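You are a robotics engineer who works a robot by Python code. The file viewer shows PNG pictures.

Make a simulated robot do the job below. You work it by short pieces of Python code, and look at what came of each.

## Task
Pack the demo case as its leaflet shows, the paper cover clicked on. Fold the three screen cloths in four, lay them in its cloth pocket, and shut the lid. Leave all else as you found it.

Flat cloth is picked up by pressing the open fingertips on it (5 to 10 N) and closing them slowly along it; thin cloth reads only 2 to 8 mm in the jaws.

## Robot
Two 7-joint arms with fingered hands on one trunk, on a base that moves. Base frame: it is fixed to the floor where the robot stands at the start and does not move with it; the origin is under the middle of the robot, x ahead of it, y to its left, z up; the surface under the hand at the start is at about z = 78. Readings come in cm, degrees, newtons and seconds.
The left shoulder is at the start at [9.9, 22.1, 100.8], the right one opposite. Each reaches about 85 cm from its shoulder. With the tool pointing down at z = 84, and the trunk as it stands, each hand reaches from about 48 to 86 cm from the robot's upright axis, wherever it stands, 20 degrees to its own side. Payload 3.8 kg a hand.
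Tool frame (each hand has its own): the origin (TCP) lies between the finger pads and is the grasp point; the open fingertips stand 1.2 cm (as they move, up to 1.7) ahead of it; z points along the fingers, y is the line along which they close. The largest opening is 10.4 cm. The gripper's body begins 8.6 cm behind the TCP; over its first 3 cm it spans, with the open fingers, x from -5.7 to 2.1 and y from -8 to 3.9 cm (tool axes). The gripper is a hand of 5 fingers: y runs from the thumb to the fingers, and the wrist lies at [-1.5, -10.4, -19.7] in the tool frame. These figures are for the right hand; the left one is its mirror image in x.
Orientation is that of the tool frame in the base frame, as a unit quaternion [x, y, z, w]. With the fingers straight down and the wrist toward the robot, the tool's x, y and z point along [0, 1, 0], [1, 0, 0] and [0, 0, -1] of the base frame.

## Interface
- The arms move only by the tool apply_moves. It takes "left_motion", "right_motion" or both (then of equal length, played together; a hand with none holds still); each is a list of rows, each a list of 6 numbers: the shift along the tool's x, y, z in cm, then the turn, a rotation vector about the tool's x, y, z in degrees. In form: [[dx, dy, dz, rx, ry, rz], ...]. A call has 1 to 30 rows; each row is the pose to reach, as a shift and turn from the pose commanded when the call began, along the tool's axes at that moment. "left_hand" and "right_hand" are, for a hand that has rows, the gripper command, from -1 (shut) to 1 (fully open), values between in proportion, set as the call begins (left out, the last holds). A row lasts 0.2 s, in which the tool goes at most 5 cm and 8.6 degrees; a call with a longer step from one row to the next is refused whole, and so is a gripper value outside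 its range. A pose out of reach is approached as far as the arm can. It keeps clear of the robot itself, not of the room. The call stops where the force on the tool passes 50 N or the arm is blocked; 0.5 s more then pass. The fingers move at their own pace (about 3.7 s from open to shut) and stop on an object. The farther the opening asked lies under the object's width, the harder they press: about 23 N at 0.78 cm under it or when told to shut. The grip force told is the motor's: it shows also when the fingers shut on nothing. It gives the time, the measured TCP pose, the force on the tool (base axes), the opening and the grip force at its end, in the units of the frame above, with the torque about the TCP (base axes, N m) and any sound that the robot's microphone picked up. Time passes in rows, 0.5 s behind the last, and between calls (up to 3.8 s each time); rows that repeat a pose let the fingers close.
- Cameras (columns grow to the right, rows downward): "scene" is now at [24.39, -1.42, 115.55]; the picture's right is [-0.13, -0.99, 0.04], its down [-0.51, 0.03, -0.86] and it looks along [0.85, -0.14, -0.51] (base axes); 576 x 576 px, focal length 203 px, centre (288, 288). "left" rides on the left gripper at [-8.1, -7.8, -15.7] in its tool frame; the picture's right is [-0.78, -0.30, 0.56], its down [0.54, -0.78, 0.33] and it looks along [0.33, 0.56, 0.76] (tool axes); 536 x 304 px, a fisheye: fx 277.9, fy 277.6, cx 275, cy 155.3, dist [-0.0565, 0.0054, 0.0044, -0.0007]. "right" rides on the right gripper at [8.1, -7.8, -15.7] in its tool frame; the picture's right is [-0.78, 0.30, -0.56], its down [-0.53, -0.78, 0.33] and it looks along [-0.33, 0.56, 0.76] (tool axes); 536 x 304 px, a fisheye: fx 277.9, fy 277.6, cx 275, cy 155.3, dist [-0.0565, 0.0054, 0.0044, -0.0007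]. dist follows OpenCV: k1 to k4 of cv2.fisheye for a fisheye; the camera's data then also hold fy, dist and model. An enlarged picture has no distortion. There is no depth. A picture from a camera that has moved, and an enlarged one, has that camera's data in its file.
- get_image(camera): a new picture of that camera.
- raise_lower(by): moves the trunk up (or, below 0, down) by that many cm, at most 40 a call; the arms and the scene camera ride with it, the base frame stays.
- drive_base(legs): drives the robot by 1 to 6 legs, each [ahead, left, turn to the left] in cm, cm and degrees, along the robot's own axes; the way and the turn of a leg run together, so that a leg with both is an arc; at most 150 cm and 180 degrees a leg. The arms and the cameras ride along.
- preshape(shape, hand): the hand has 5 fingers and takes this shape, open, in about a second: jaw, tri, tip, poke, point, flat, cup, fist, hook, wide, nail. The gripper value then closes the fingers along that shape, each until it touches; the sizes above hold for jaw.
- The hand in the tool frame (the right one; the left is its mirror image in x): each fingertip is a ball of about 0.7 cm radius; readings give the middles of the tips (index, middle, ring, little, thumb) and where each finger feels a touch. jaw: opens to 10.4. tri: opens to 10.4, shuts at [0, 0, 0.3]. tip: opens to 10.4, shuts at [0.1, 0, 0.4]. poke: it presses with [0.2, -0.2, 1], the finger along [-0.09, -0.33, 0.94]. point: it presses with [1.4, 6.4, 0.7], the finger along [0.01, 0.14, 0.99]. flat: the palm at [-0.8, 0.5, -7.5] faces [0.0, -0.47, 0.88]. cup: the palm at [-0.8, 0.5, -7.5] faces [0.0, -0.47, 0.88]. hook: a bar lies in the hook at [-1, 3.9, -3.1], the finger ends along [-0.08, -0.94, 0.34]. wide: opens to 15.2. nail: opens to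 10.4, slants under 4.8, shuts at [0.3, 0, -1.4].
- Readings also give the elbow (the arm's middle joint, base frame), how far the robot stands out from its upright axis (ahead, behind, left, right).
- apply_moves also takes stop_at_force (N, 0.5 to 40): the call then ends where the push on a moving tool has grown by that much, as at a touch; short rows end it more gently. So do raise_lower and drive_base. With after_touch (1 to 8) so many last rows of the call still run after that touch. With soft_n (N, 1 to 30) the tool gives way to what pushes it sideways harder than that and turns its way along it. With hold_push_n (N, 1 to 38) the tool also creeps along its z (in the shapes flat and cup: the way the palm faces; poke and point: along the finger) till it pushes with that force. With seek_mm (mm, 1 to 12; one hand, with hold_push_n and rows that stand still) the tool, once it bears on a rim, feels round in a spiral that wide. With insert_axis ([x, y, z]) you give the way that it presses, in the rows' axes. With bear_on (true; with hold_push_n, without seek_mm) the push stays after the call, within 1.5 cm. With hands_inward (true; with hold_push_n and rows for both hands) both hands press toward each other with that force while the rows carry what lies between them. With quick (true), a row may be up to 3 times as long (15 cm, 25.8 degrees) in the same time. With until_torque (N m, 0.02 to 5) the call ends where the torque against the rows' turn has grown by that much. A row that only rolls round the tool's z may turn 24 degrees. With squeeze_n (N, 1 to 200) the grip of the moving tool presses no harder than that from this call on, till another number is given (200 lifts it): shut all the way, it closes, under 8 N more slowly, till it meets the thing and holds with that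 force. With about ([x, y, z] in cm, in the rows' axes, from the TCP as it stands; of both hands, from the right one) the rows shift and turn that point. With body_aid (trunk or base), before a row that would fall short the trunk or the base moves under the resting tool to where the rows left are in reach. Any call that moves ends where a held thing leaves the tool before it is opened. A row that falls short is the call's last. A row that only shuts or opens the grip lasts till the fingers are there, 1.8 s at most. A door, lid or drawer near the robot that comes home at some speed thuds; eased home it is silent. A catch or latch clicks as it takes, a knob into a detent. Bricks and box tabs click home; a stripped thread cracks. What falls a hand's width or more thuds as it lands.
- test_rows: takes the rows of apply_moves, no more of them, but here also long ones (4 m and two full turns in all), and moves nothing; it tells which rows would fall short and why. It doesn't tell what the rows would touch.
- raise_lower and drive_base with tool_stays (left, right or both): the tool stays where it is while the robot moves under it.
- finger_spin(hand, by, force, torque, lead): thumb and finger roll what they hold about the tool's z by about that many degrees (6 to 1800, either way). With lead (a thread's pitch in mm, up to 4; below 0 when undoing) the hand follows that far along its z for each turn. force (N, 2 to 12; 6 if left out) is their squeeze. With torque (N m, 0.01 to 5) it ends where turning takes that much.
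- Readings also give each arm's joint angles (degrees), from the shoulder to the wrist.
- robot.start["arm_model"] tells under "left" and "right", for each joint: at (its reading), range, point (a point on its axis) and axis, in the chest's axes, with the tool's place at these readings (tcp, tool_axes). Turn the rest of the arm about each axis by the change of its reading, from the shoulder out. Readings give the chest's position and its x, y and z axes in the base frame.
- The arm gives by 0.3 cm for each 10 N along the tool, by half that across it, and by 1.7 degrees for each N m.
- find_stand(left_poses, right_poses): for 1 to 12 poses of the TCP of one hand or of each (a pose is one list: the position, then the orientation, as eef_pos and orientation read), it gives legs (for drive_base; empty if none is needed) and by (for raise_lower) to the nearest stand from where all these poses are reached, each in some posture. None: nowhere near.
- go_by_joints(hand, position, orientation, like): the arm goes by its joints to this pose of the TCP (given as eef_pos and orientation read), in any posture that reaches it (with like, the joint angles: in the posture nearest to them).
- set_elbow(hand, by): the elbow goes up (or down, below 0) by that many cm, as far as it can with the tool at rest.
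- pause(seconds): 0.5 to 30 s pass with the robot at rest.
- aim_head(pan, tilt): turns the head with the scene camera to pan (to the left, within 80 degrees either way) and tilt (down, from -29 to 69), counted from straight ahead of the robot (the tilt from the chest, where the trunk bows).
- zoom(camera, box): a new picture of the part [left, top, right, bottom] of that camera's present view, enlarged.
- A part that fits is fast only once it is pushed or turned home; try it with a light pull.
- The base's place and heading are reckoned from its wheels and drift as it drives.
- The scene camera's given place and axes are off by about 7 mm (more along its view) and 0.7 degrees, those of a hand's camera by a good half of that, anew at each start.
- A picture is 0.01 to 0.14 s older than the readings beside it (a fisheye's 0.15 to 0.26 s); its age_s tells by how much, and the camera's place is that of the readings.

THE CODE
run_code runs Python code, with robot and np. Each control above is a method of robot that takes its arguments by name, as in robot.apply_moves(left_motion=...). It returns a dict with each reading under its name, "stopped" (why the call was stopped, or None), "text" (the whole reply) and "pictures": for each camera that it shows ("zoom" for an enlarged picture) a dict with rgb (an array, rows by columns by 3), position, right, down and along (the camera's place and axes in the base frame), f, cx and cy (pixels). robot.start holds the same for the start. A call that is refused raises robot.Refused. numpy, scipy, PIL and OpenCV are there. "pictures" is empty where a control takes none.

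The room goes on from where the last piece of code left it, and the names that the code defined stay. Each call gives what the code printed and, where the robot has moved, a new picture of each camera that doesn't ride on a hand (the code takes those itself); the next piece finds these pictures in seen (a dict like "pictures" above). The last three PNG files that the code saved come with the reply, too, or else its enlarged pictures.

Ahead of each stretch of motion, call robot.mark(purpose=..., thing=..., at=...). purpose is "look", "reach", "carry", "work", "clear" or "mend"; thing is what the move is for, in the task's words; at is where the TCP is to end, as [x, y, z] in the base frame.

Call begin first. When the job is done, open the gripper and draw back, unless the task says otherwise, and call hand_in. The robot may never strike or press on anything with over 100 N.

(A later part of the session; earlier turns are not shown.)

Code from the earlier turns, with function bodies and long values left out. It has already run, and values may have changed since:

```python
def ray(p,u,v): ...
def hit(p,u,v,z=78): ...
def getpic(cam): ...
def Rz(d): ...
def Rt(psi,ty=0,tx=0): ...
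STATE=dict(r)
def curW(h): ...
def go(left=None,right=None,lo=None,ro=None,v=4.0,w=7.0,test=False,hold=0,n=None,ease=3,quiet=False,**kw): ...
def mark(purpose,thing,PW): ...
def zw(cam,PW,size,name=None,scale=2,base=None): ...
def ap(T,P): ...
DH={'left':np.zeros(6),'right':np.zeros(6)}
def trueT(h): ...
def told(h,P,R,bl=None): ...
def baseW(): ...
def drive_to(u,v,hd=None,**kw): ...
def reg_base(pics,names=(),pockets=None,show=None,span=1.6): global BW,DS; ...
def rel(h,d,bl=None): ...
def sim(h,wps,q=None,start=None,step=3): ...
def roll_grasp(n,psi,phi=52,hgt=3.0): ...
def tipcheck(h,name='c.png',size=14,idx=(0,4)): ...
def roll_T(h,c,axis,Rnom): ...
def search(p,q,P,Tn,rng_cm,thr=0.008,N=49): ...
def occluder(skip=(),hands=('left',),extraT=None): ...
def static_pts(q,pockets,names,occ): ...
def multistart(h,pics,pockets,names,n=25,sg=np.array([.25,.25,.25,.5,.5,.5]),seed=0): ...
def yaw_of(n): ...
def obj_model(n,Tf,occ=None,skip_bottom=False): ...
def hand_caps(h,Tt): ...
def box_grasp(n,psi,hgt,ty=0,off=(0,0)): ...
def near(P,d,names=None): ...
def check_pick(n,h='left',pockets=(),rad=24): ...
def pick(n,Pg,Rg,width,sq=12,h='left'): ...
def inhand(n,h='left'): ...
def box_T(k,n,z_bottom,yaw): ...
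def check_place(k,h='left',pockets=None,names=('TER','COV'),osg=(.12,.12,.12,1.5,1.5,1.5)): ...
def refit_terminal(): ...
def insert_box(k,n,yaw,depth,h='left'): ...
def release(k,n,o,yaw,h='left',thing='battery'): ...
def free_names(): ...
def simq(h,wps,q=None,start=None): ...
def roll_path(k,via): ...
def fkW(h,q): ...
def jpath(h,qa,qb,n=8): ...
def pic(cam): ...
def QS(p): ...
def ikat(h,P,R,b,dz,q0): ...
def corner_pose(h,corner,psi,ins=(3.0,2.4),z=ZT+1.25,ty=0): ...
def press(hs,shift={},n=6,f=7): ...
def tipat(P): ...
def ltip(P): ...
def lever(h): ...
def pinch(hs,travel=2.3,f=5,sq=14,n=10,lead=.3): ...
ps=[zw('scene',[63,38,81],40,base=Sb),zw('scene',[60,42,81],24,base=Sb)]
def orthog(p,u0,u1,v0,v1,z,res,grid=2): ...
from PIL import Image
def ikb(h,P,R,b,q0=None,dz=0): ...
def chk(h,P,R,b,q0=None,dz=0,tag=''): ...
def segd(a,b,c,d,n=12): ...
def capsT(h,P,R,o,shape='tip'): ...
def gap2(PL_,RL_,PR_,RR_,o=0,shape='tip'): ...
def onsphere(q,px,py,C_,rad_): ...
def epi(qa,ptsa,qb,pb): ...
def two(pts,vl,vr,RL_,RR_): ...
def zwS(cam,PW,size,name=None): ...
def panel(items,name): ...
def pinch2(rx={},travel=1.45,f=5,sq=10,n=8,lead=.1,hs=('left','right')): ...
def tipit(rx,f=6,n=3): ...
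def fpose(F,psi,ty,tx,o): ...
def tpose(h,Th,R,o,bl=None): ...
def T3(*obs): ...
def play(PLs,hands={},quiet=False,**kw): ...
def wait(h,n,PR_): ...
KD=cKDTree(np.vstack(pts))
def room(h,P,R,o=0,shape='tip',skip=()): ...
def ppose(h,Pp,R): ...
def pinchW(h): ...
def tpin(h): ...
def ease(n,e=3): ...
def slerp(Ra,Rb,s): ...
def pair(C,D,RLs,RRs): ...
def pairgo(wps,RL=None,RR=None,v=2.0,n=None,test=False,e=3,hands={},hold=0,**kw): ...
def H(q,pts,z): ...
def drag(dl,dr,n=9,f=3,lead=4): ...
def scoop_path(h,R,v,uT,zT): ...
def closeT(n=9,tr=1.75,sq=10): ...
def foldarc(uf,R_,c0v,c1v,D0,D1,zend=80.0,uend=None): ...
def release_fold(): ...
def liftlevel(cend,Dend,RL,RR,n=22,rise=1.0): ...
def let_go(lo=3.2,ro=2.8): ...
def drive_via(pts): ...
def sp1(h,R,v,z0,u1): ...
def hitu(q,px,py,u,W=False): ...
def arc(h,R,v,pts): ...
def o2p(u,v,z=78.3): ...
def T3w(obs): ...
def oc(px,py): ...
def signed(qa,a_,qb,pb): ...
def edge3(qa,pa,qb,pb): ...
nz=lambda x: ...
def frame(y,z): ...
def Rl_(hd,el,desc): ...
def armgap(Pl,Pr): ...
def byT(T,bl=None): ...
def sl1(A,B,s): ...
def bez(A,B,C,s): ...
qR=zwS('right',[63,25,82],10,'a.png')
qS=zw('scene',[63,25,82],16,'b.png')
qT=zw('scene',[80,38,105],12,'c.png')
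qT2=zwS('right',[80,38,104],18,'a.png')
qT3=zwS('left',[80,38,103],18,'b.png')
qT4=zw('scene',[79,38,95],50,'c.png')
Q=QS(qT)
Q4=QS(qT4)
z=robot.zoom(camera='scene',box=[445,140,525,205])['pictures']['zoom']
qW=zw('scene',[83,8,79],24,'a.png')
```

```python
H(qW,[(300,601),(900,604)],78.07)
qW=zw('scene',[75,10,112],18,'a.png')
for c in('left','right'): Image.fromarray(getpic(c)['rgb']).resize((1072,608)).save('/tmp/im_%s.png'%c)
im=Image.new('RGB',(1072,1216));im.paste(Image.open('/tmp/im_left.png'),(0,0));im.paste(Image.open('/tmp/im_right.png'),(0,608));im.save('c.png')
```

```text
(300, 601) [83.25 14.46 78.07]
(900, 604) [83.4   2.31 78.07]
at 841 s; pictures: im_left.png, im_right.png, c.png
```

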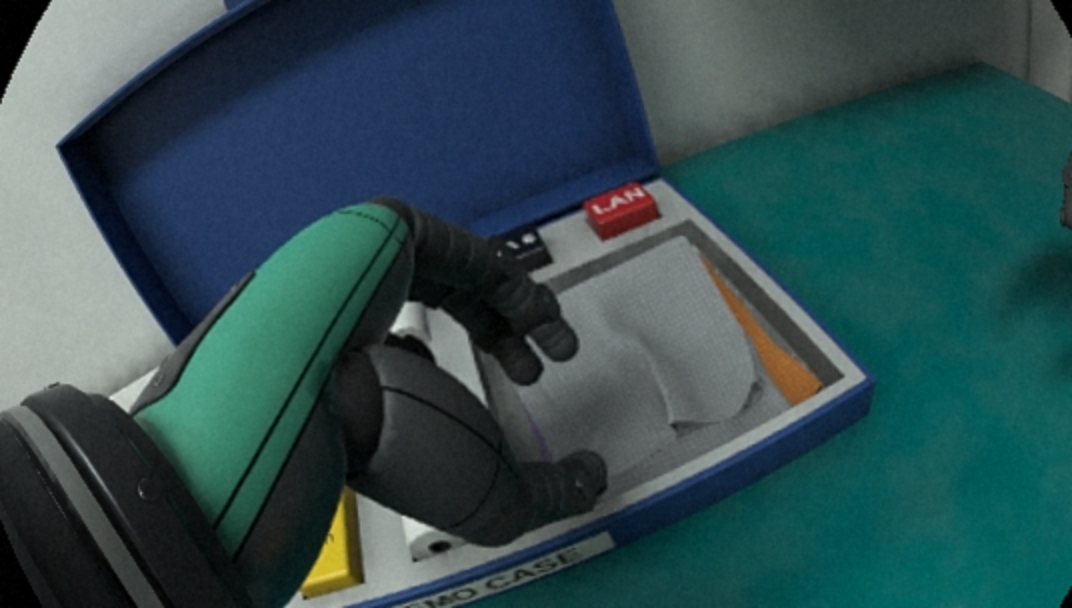

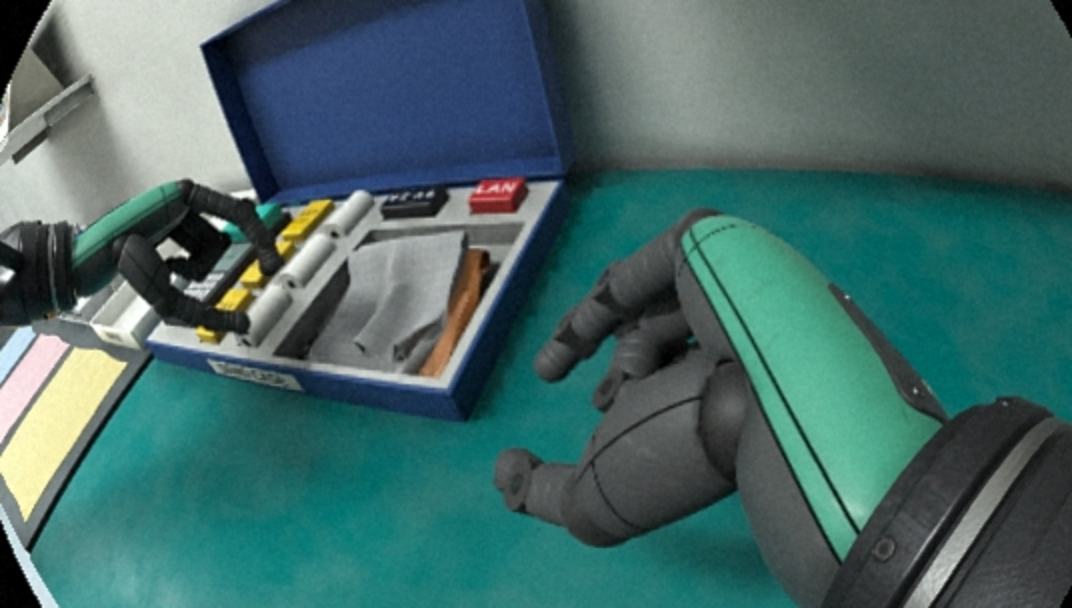

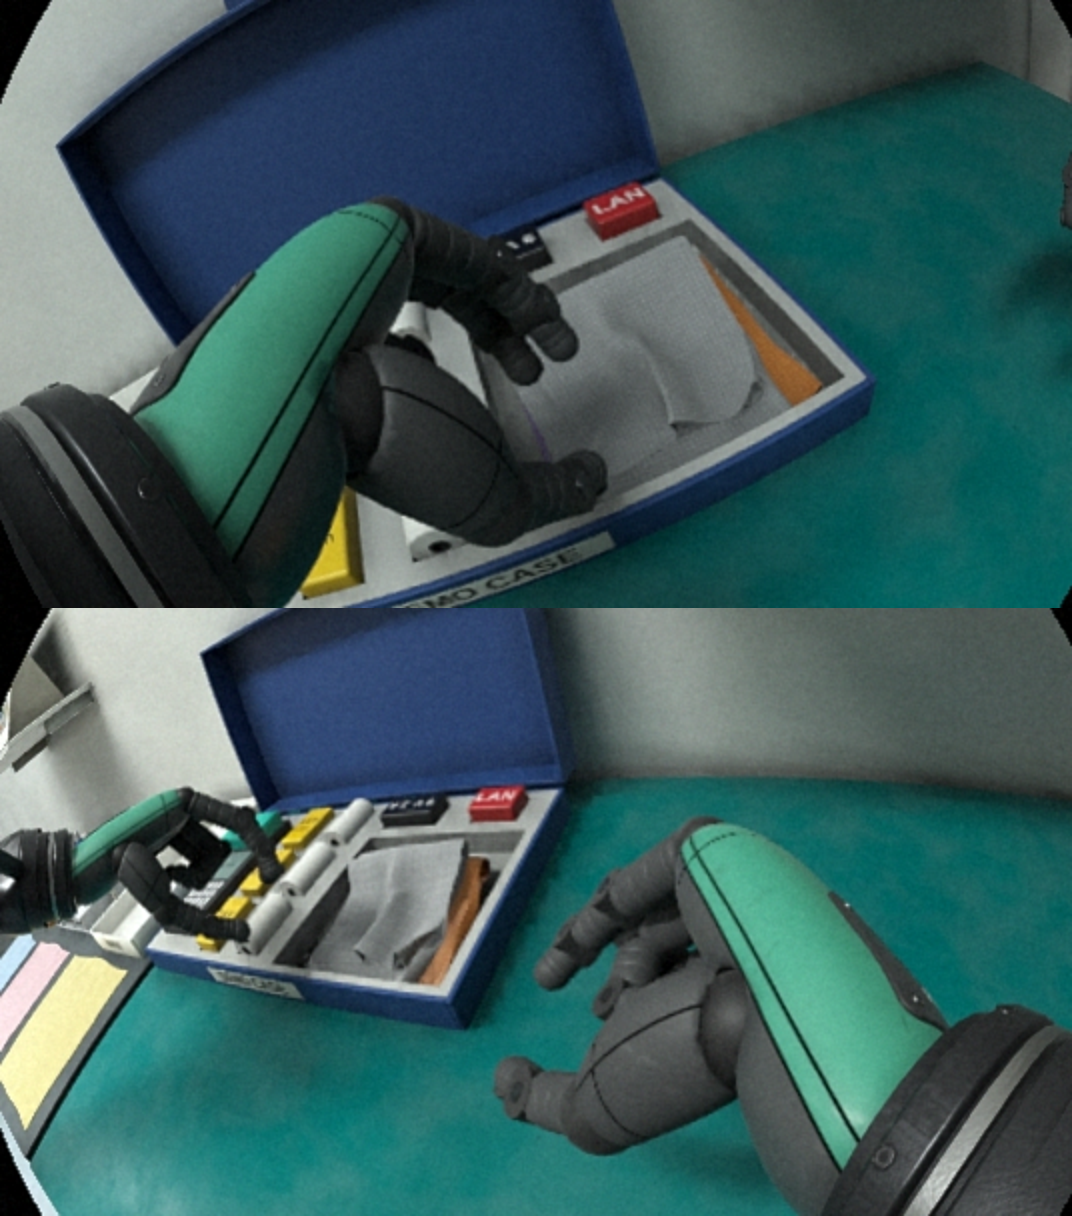

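```python
ps=QS(getpic('scene'));bn=baseW();bo=np.array([-19.78,43.09,-1.09])
def oldray(px,py):
    o_=ps['position'];d=ray(ps,px,py);Rr=Rz(bo[2]-bn[2]);return np.array([bo[0],bo[1],0])+Rr@(o_-[bn[0],bn[1],0]),Rr@d
def tr2(pn,po):
    o1,d1=ps['position'],ray(ps,*pn);o2,d2=oldray(*po);t=np.linalg.lstsq(np.stack([d1,-d2],1),o2-o1,rcond=None)[0];print((o1+t[0]*d1).round(1),(o2+t[1]*d2).round(1))
tr2((161,26),(249,46));tr2((323,25),(374,45));tr2((320,72),(369,81));tr2((174,71),(251,81));tr2((331.5,180.5),(369,169.5))
print('lid check');tr2((187,215),(247,198.5));tr2((312.5,215),(352,198.5));tr2((239,208),(289.5,193))
qW=zw('scene',[75,10,112],22,'a.png')
```

```text
Traceback (most recent call last):
  File "code374", line 1, in <module>
    ps=QS(getpic('scene'));bn=baseW();bo=np.array([-19.78,43.09,-1.09])
  File "code101", line 2, in QS
    q=QW(p);rgb=p['rgb']
  File "code22", line 13, in QW
    def QW(p): return toW(corr(p,EC[p['cam']]))
                                    ~^^^^^^^
KeyError: 'cam'
at 841 s; pictures: none, as the robot has not moved
```

```python
p_=getpic('scene');p_['cam']='scene';ps=QS(p_);bn=baseW();bo=np.array([-19.78,43.09,-1.09])
def oldray(px,py):
    o_=ps['position'];d=ray(ps,px,py);Rr=Rz(bo[2]-bn[2]);return np.array([bo[0],bo[1],0])+Rr@(o_-[bn[0],bn[1],0]),Rr@d
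def tr2(pn,po):
    o1,d1=ps['position'],ray(ps,*pn);o2,d2=oldray(*po);t=np.linalg.lstsq(np.stack([d1,-d2],1),o2-o1,rcond=None)[0];print((o1+t[0]*d1).round(1),(o2+t[1]*d2).round(1))
tr2((161,26),(249,46));tr2((323,25),(374,45));tr2((320,72),(369,81));tr2((174,71),(251,81));tr2((331.5,180.5),(369,169.5))
print('lid check');tr2((187,215),(247,198.5));tr2((312.5,215),(352,198.5));tr2((239,208),(289.5,193))
qW=zw('scene',[75,10,112],22,'a.png')
```

```text
[ 81.6  52.8 144.4] [ 81.6  52.8 144.3]
[ 82.5  18.2 144.5] [ 82.5  18.2 144.6]
[ 80.6  18.3 137.3] [ 80.6  18.3 137.4]
[ 83.7  53.3 138. ] [ 83.7  53.3 137.7]
[ 80.1  12.7 114.9] [ 80.   12.6 114.6]
lid check
[ 76.1  57.6 105.7] [ 76.1  57.6 105.9]
[ 76.8  17.8 105.8] [ 76.7  17.8 105.5]
[ 79.5  41.6 106.8] [ 79.5  41.6 106.8]
at 841 s; pictures: a.png
```

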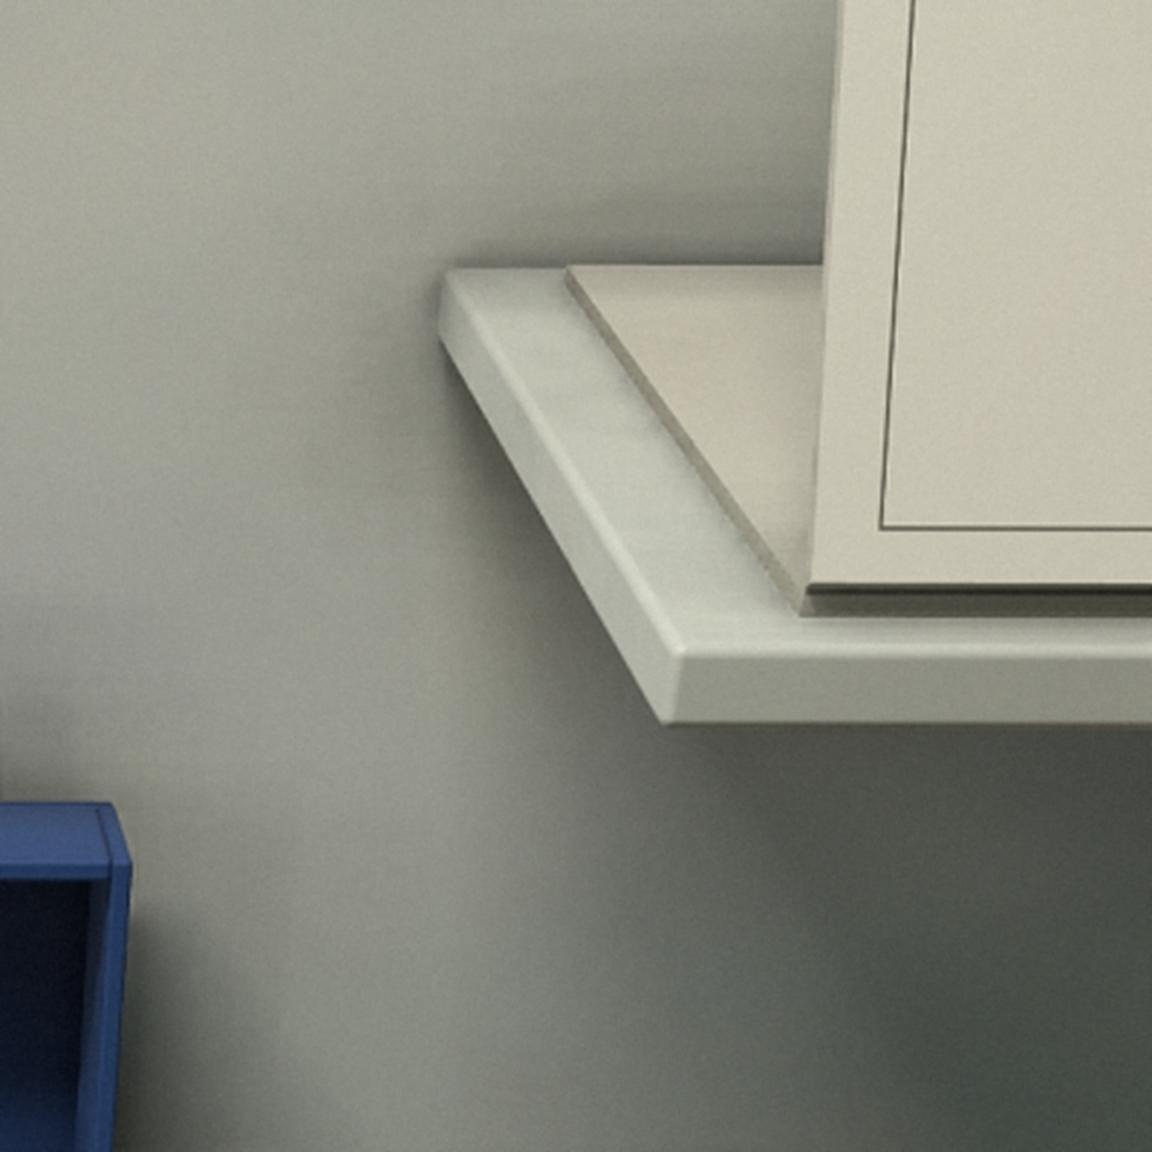

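```python
Q=QS(qW)
for u in(63,64,65,66):
    F=hitu(Q,680,650,u,True);Bk=hit(Q,452/2,270/2,F[2]);print(F.round(1),Bk.round(1),'thick',(F[2]-hitu(Q,668,723,u,True)[2]).round(2))
qF=zw('scene',[84,62,40],60,'a.png') if 0 else None
z=robot.zoom(camera='scene',box=[120,250,220,350])['pictures']['zoom'];Image.fromarray(z['rgb']).resize((1000,1000)).save('b.png')
for k in('WALL','UW','wall'): print(k,globals().get(k))
```

```text
[ 63.   11.8 114.1] [ 84.1  12.  114.1] thick 0.98
[ 64.   11.6 113.7] [ 85.5  11.8 113.7] thick 1.0
[ 65.   11.3 113.4] [ 86.9  11.5 113.4] thick 1.02
[ 66.   11.1 113.1] [ 88.4  11.3 113.1] thick 1.04
WALL None
UW None
wall None
at 841 s; pictures: b.png
```

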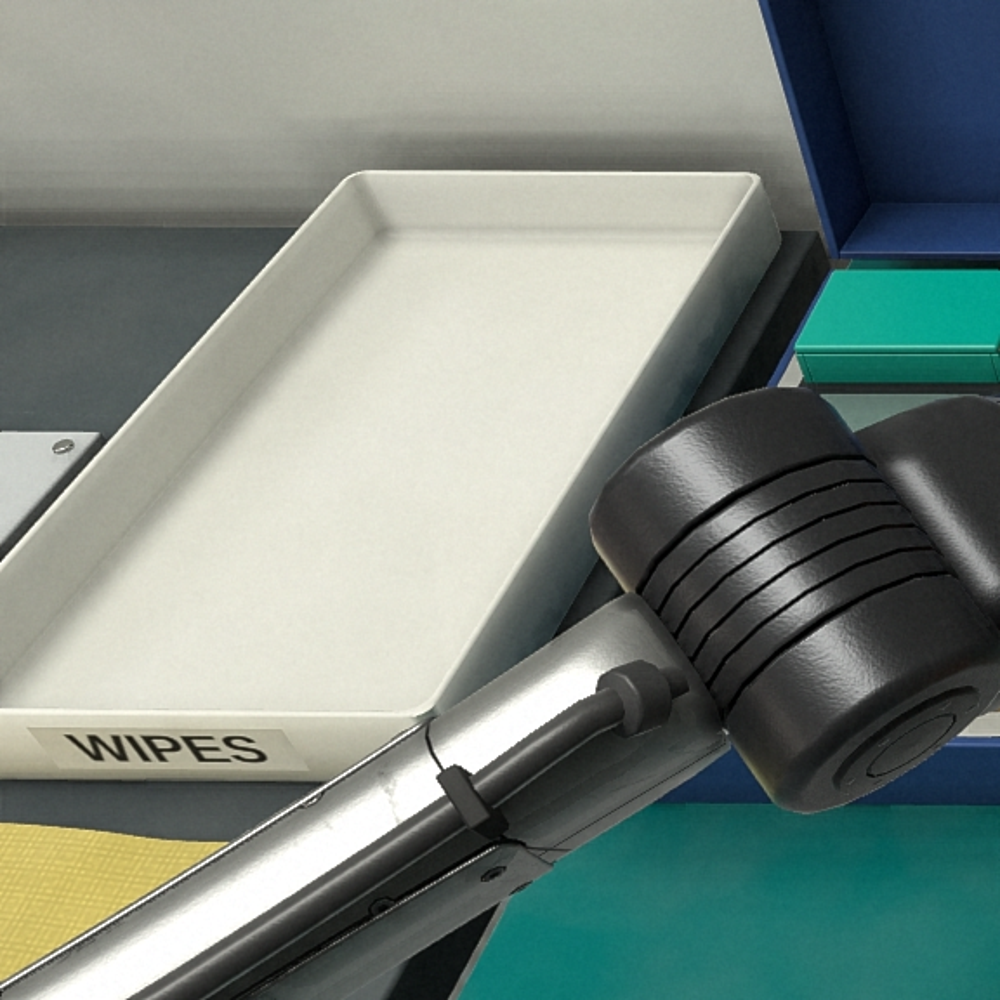

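```python
HG=np.array([76.7,81.0]);VT=38.25
def lidpt(th,s,t,v=VT):
    c,sn=np.cos(np.radians(th)),np.sin(np.radians(th));return np.array([HG[0]-s*c+t*sn,v,HG[1]+s*sn+t*c])
def lidst(th,P):
    c,sn=np.cos(np.radians(th)),np.sin(np.radians(th));d=np.array([P[0]-HG[0],P[2]-HG[1]]);return np.array([-c*d[0]+sn*d[1],sn*d[0]+c*d[1]]).round(2)
def byF(F,tx,o): R=Rt(0,0,tx);return np.array(F)-R@[0,o/2+.72,.4],R
def byTh(T,tx,o): R=Rt(0,0,tx);return np.array(T)-R@[0,-o/2-.72,.3],R
ql=None
for th,tx,o_,kind in((95,22,5.2,'f'),(86,6,5.2,'f'),(80,10,2.3,'f'),(60,24,2.3,'t'),(40,38,2.3,'t'),(20,50,2.3,'t'),(0,60,2.3,'t')):
    P,R=byF(lidpt(th,25.4,4.35),tx,o_) if kind=='f' else byTh(lidpt(th,25.25,2.05),tx,o_)
    ql=chk('left',P,R,baseW()[:2],ql,tag='th%d'%th)
    C=capsT('left',P,R,o_,'tri');print('     max u %.1f min z %.1f'%(max(max(a[0],b[0])+r_ for a,b,r_ in C),min(min(a[2],b[2])-r_ for a,b,r_ in C)))
Ph,Rh=byF([82.2,VT,108.3],22,5.2)
WL=[told('left',[63,35,100],Rt(-4,-10,20),4),told('left',[74,VT,107.6],Rt(0,-2,22),2),told('left',Ph,Rh)]
PL=go(left=WL,v=2.6,w=6,test=True)
print([room(  'left',p+DH['left'][:3],R,5.2,'tri')[0] for p,R in zip(*PL['left'])])
```

```text
th95 l [ 80.   38.2 105.1] [ 91.   5. -57.  26.  38. -42.  24.] err 0.01 m 24 elb [ 31.  46. 116.] wr [ 63.  40. 119.] d 62
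     max u 84.1 min z 102.6
th86 l [ 75.9  38.2 106.7] [101.  -2. -57.  11.  50. -57.  12.] err 0.35 m 9 elb [ 31.  43. 121.] wr [ 63.  40. 125.] d 62
     max u 80.5 min z 105.1
th80 l [ 74.7  38.2 106.8] [ 94.  13. -63.  41.  48. -62.  26.] err 0.01 m 36 elb [ 31.  50. 117.] wr [ 61.  40. 124.] d 60
     max u 78.3 min z 105.3
th60 l [ 67.4  38.2 104.9] [ 80.  35. -64.  88.  29. -63.  52.] err 0.00 m 52 elb [ 26.  61. 111.] wr [ 50.  40. 119.] d 49
     max u 70.1 min z 103.0
th40 l [ 60.   38.2 100.2] [ 58.  46. -59. 113.  -0. -62.  69.] err 0.00 m 31 elb [ 20.  65. 104.] wr [ 40.  40. 109.] d 39
     max u 62.5 min z 97.9
th20 l [54.6 38.2 93.2] [ 29.  44. -50. 118. -38. -54.  82.] err 0.00 m 26 elb [12. 65. 97.] wr [33. 40. 98.] d 37
     max u 57.0 min z 90.6
th0 l [52.1 38.2 84.8] [ 13.  36. -47. 104. -78. -48. 107.] err 0.01 m 40 elb [ 6. 62. 93.] wr [30. 40. 86.] d 43
     max u 54.2 min z 80.9
16 rows: every row is in reach
left 
[5.7, 6.8, 8.2, 9.6, 11.1, 12.7, 11.5, 9.9, 8.2, 6.5, 4.7, 3.1, 2.2, 2.2, 2.9, 2.0]
at 841 s; pictures: scene
```

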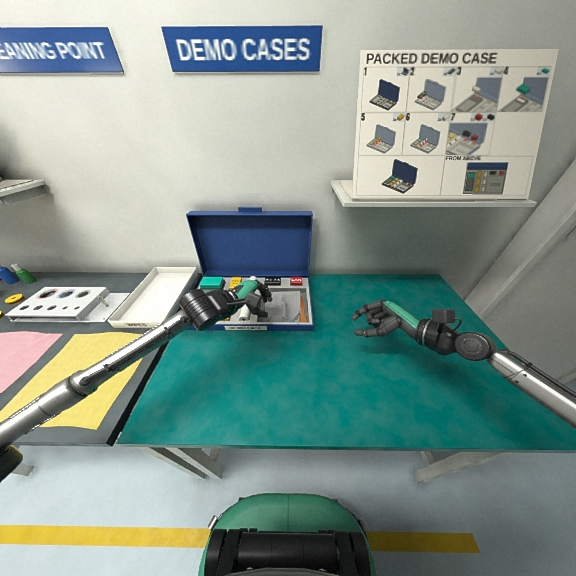

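```python
mark('reach','case lid',curW('left')[0]+[4,0,0])
r=drive_to(1.3,baseW()[1])
q=zw('scene',[66,34,81],34)
reg_base([q],names=['B3','rC','PSU','LAN'],pockets=['C'],span=0,show='a.png')
WL=[told('left',[65,35,100],Rt(-4,-10,20),4),told('left',[74,VT,107.6],Rt(0,-2,22),2),told('left',Ph,Rh)]
PL=go(left=WL,v=2.6,w=6,test=True)
print([room('left',p+DH['left'][:3],R,5.2,'tri')[0] for p,R in zip(*PL['left'])])
```

```text
drove None 843.0 [ 1.29 23.61  0.64]
s [ 0.06  0.33 -0.07  0.    0.16 -0.54] +- [0.04 0.08 0.05 0.06 0.04 0.06]
[('C', 34, 38, 0.026), ('rC', 15, 15, 0.029), ('PSU', 21, 21, 0.036), ('LAN', 40, 40, 0.013)]
BW [-0.08 -0.05 16.69] base [ 1.35 24.09  0.11]
15 rows: every row is in reach
left 
[5.8, 7.2, 8.4, 9.9, 11.1, 10.0, 8.8, 7.4, 5.9, 4.3, 2.8, 2.1, 2.2, 2.8, 2.0]
at 843 s; pictures: scene, a.png
```

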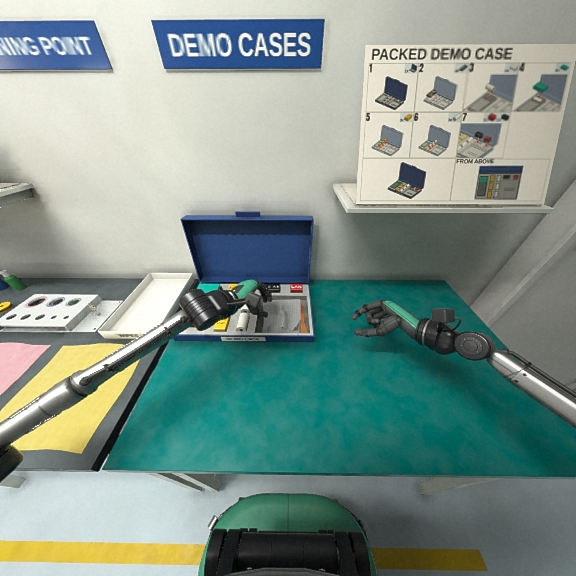

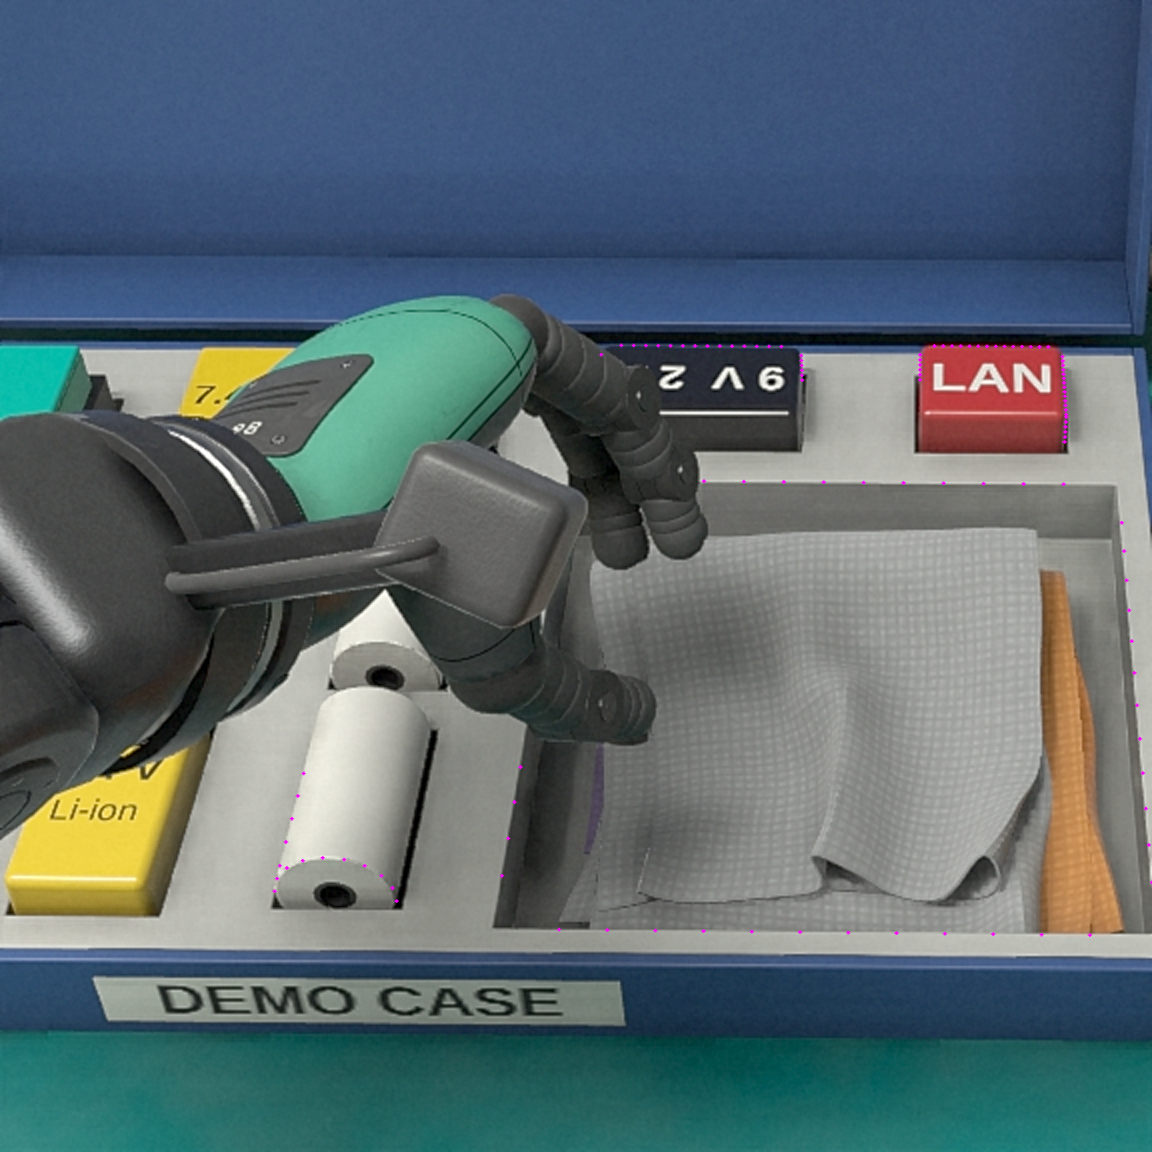

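```python
mark('reach','case lid',WL[-1][0])
r=go(left=WL,lo=5.2,v=2.6,w=6,squeeze_n=200)
print(ap(trueT('left'),np.array(STATE['left_fingertips'])).round(2).tolist())
qS=zw('scene',[64,38,81],44,'a.png');qL=zwS('left',[81,38,106],8,'b.png');qR=zwS('right',[81,38,106],10,'c.png')
```

```text
t 846.5 stopped: None []
  left W [ 78.99  38.24 107.08] F [-0.4, -0.3, 0.2] T [0.01, -0.02, 0.05] open 5.16 grip 0.1 elbow [ 33.77  53.5  111.11] q [80.7, 18.0, -49.4, 60.7, 26.9, -59.8, 33.5]
[[82.21, 37.54, 108.26], [82.28, 39.18, 108.29], [76.37, 40.73, 112.22], [76.02, 42.01, 112.85], [76.09, 38.3, 105.85]]
at 846 s; pictures: scene, a.png, b.png, c.png
```

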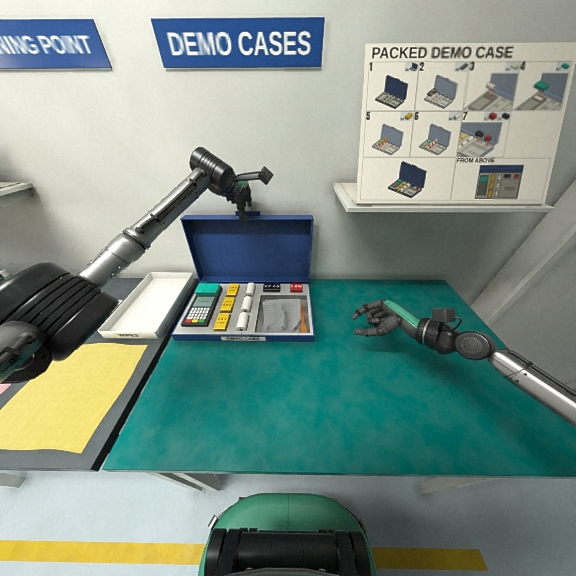

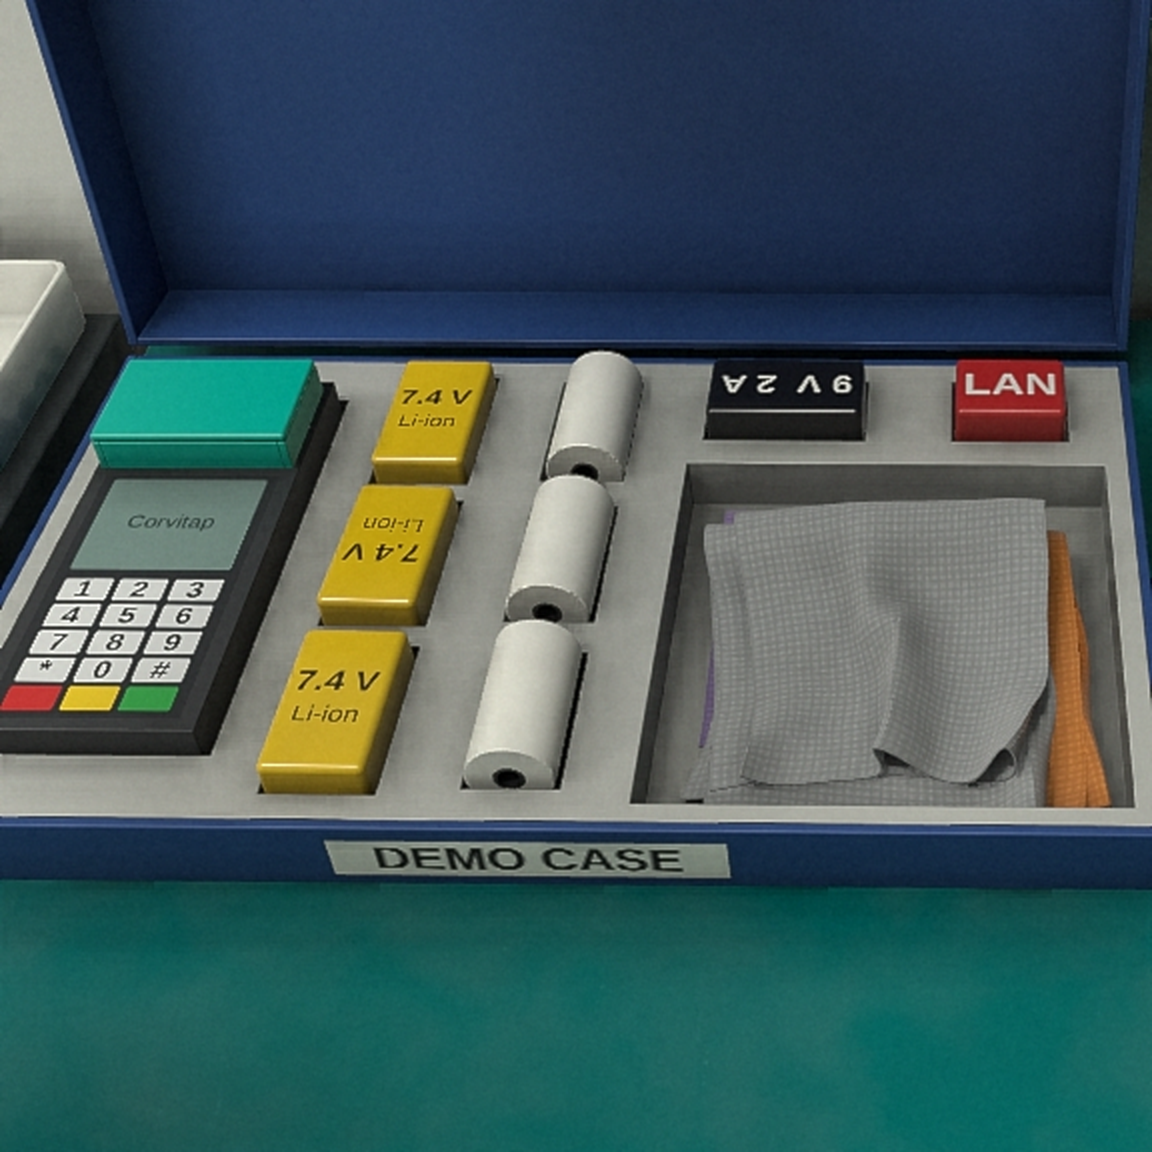

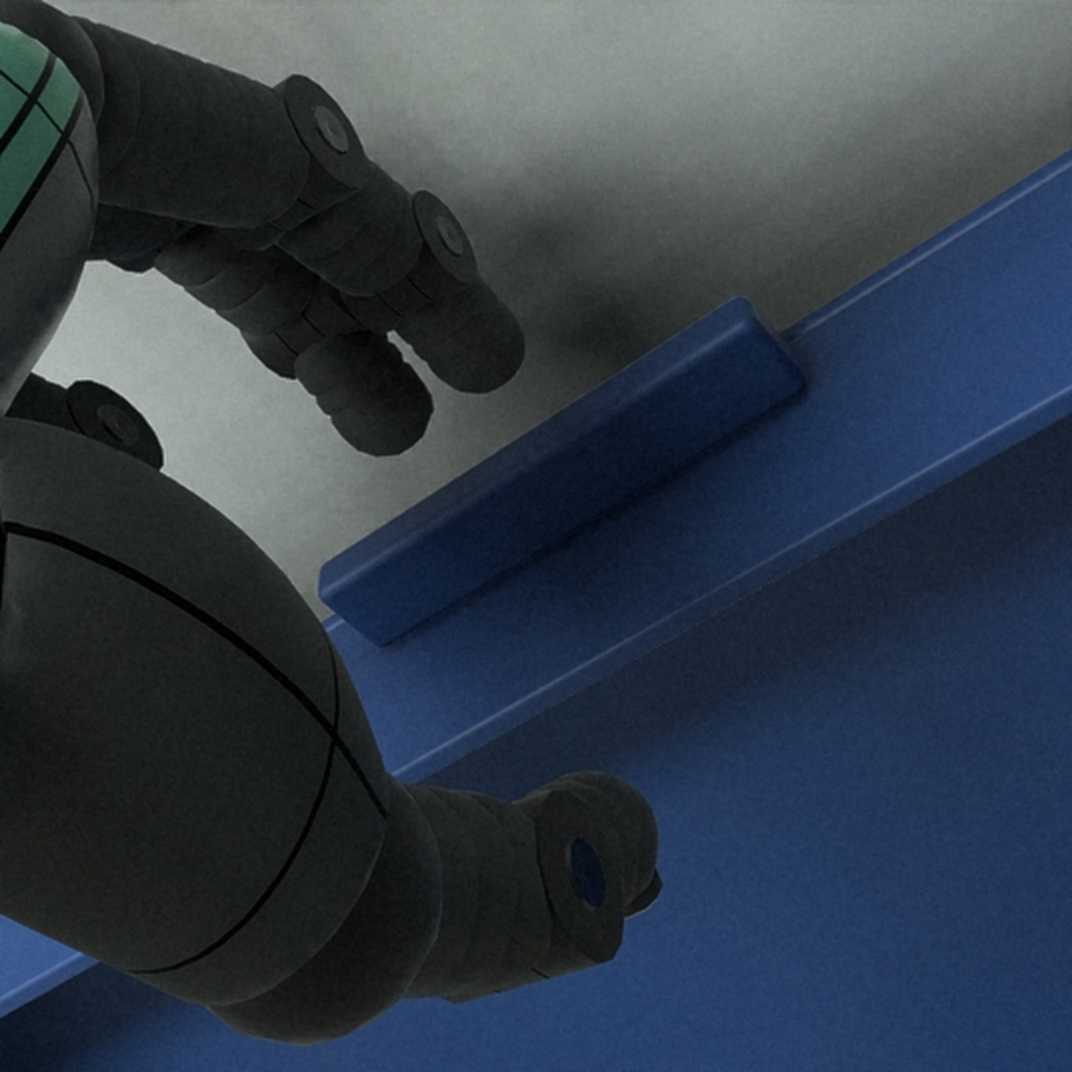

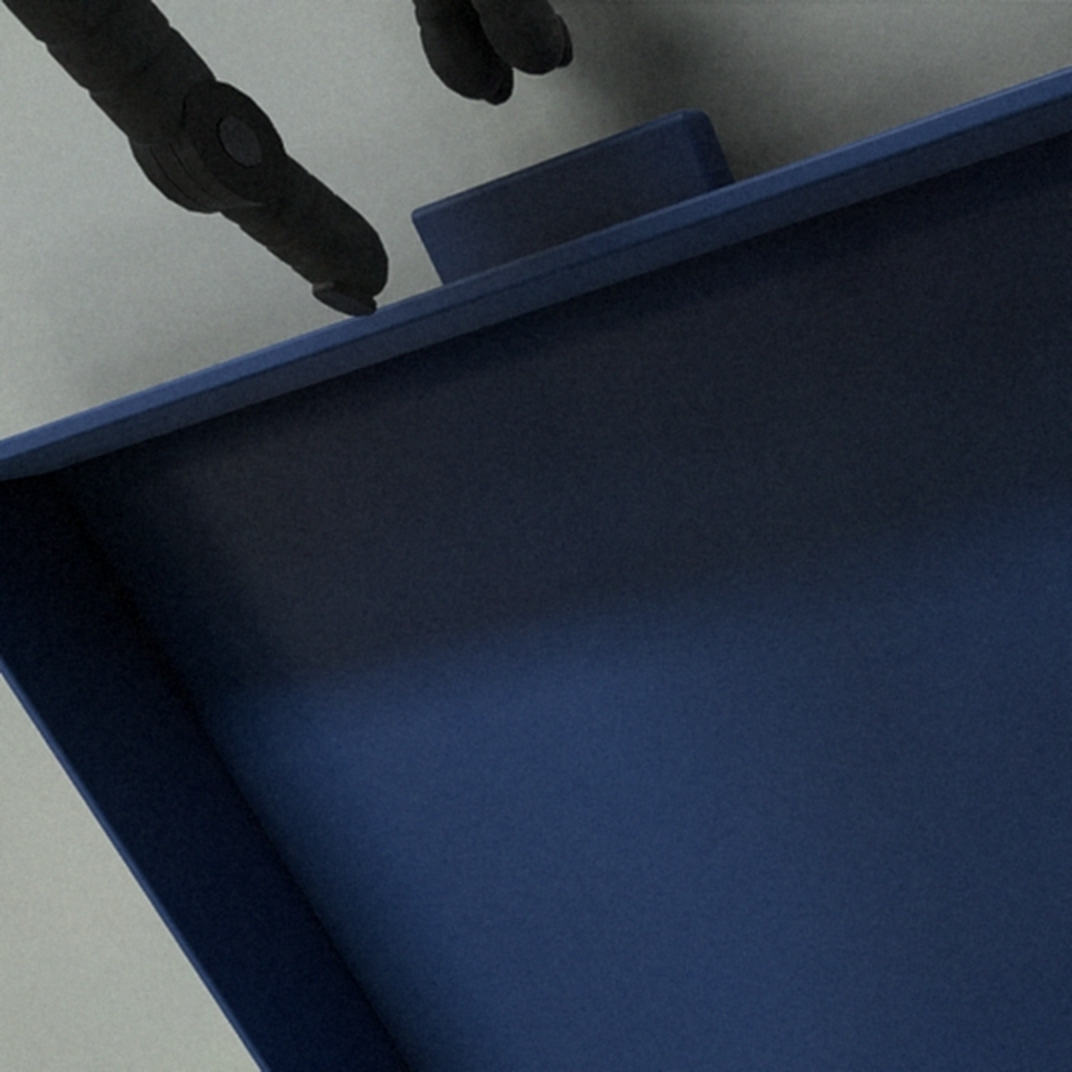

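```python
import inspect
print(T3((qL,322,595),(qR,413,214)))
print(T3((qL,745,325),(qR,685,115)))
print(T3((qL,472,340),(qR,525,40)))
print(ap(trueT('left'),np.array(STATE['left_fingertips'])))
```

```text
[ 81.62  41.96 106.06] [0.22 0.22]
[ 81.62  41.96 106.06]
[ 81.55  34.11 106.11] [0.24 0.24]
[ 81.55  34.11 106.11]
[ 82.14  37.4  107.95] [0.32 0.32]
[ 82.14  37.4  107.95]
[[ 82.21  37.54 108.26]
 [ 82.28  39.18 108.29]
 [ 76.37  40.73 112.22]
 [ 76.02  42.01 112.85]
 [ 76.09  38.3  105.85]]
at 846 s; pictures: none, as the robot has not moved
```

```python
VT=38.1
P1,R1=byF([83.1,VT,107.6],22,5.2);P2,R2=byF([83.2,VT,106.2],22,5.2)
mark('reach','lid',P2)
r=go(left=[told('left',P1,R1,0.8),told('left',P2,R2)],v=1.0,stop_at_force=3)
print(r['text'][-700:])
print(ap(trueT('left'),np.array(STATE['left_fingertips'])).round(2))
qL=zw('left',[82,38.1,106],14,'a.png');qR=zw('right',[82,38.1,106],16,'b.png');qS=zw('scene',[80,38.1,104],34,'c.png')
```

```text
t 847.9 stopped: None [('left_touch', [[-0.95, 2.78, 0.19], None, None, None, None])]
  left W [ 79.85  38.05 105.01] F [0.1, 0.0, 0.6] T [0.0, -0.01, 0.04] open 5.22 grip 0.0 elbow [ 33.87  52.73 110.6 ] q [79.7, 16.6, -49.7, 57.3, 25.9, -56.6, 33.5]
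12]
right_force: [0.2, 0.3, 0.1]
right_ft_torque: [-0.01, 0.0, 0.02]
right_opening: 2.96
right_finger_force: 0.1
right_shape: tip
right_fingertips: [[-0.02, 2.17, 0.38], [-0.86, -0.43, -4.72], [-2.5, -0.71, -5.47], [-3.61, -0.75, -6.17], [0.03, -2.32, 0.3]]
right_joint angles: [5.5, 59.2, -16.5, 112.7, 86.5, -25.1, 24.2]
right_elbow: [14.47, -18.91, 101.3]
left joints allow a turn about the tool's z of: [50.0, -50.0]
trunk travel left (down, up): [-24.8, 20.8]
robot x, y, heading: [-5.72, 23.41, 16.8]
stands out: [83.0, 37.0, 36.0, 55.0]
chest position: [-5.18, 23.96, 117.53]
chest axes: [[0.9508, 0.2873, -0.1161], [-0.2892, 0.9573, 0.0], [0.1111, 0.0335, 0.9932]]
head pan, tilt: [0.0, 34.1]
[[ 83.26  37.23 106.24]
 [ 83.24  38.98 106.28]
 [ 77.24  40.54 110.15]
 [ 76.88  41.83 110.78]
 [ 76.96  38.11 103.78]]
at 848 s; pictures: scene, a.png, b.png, c.png
```

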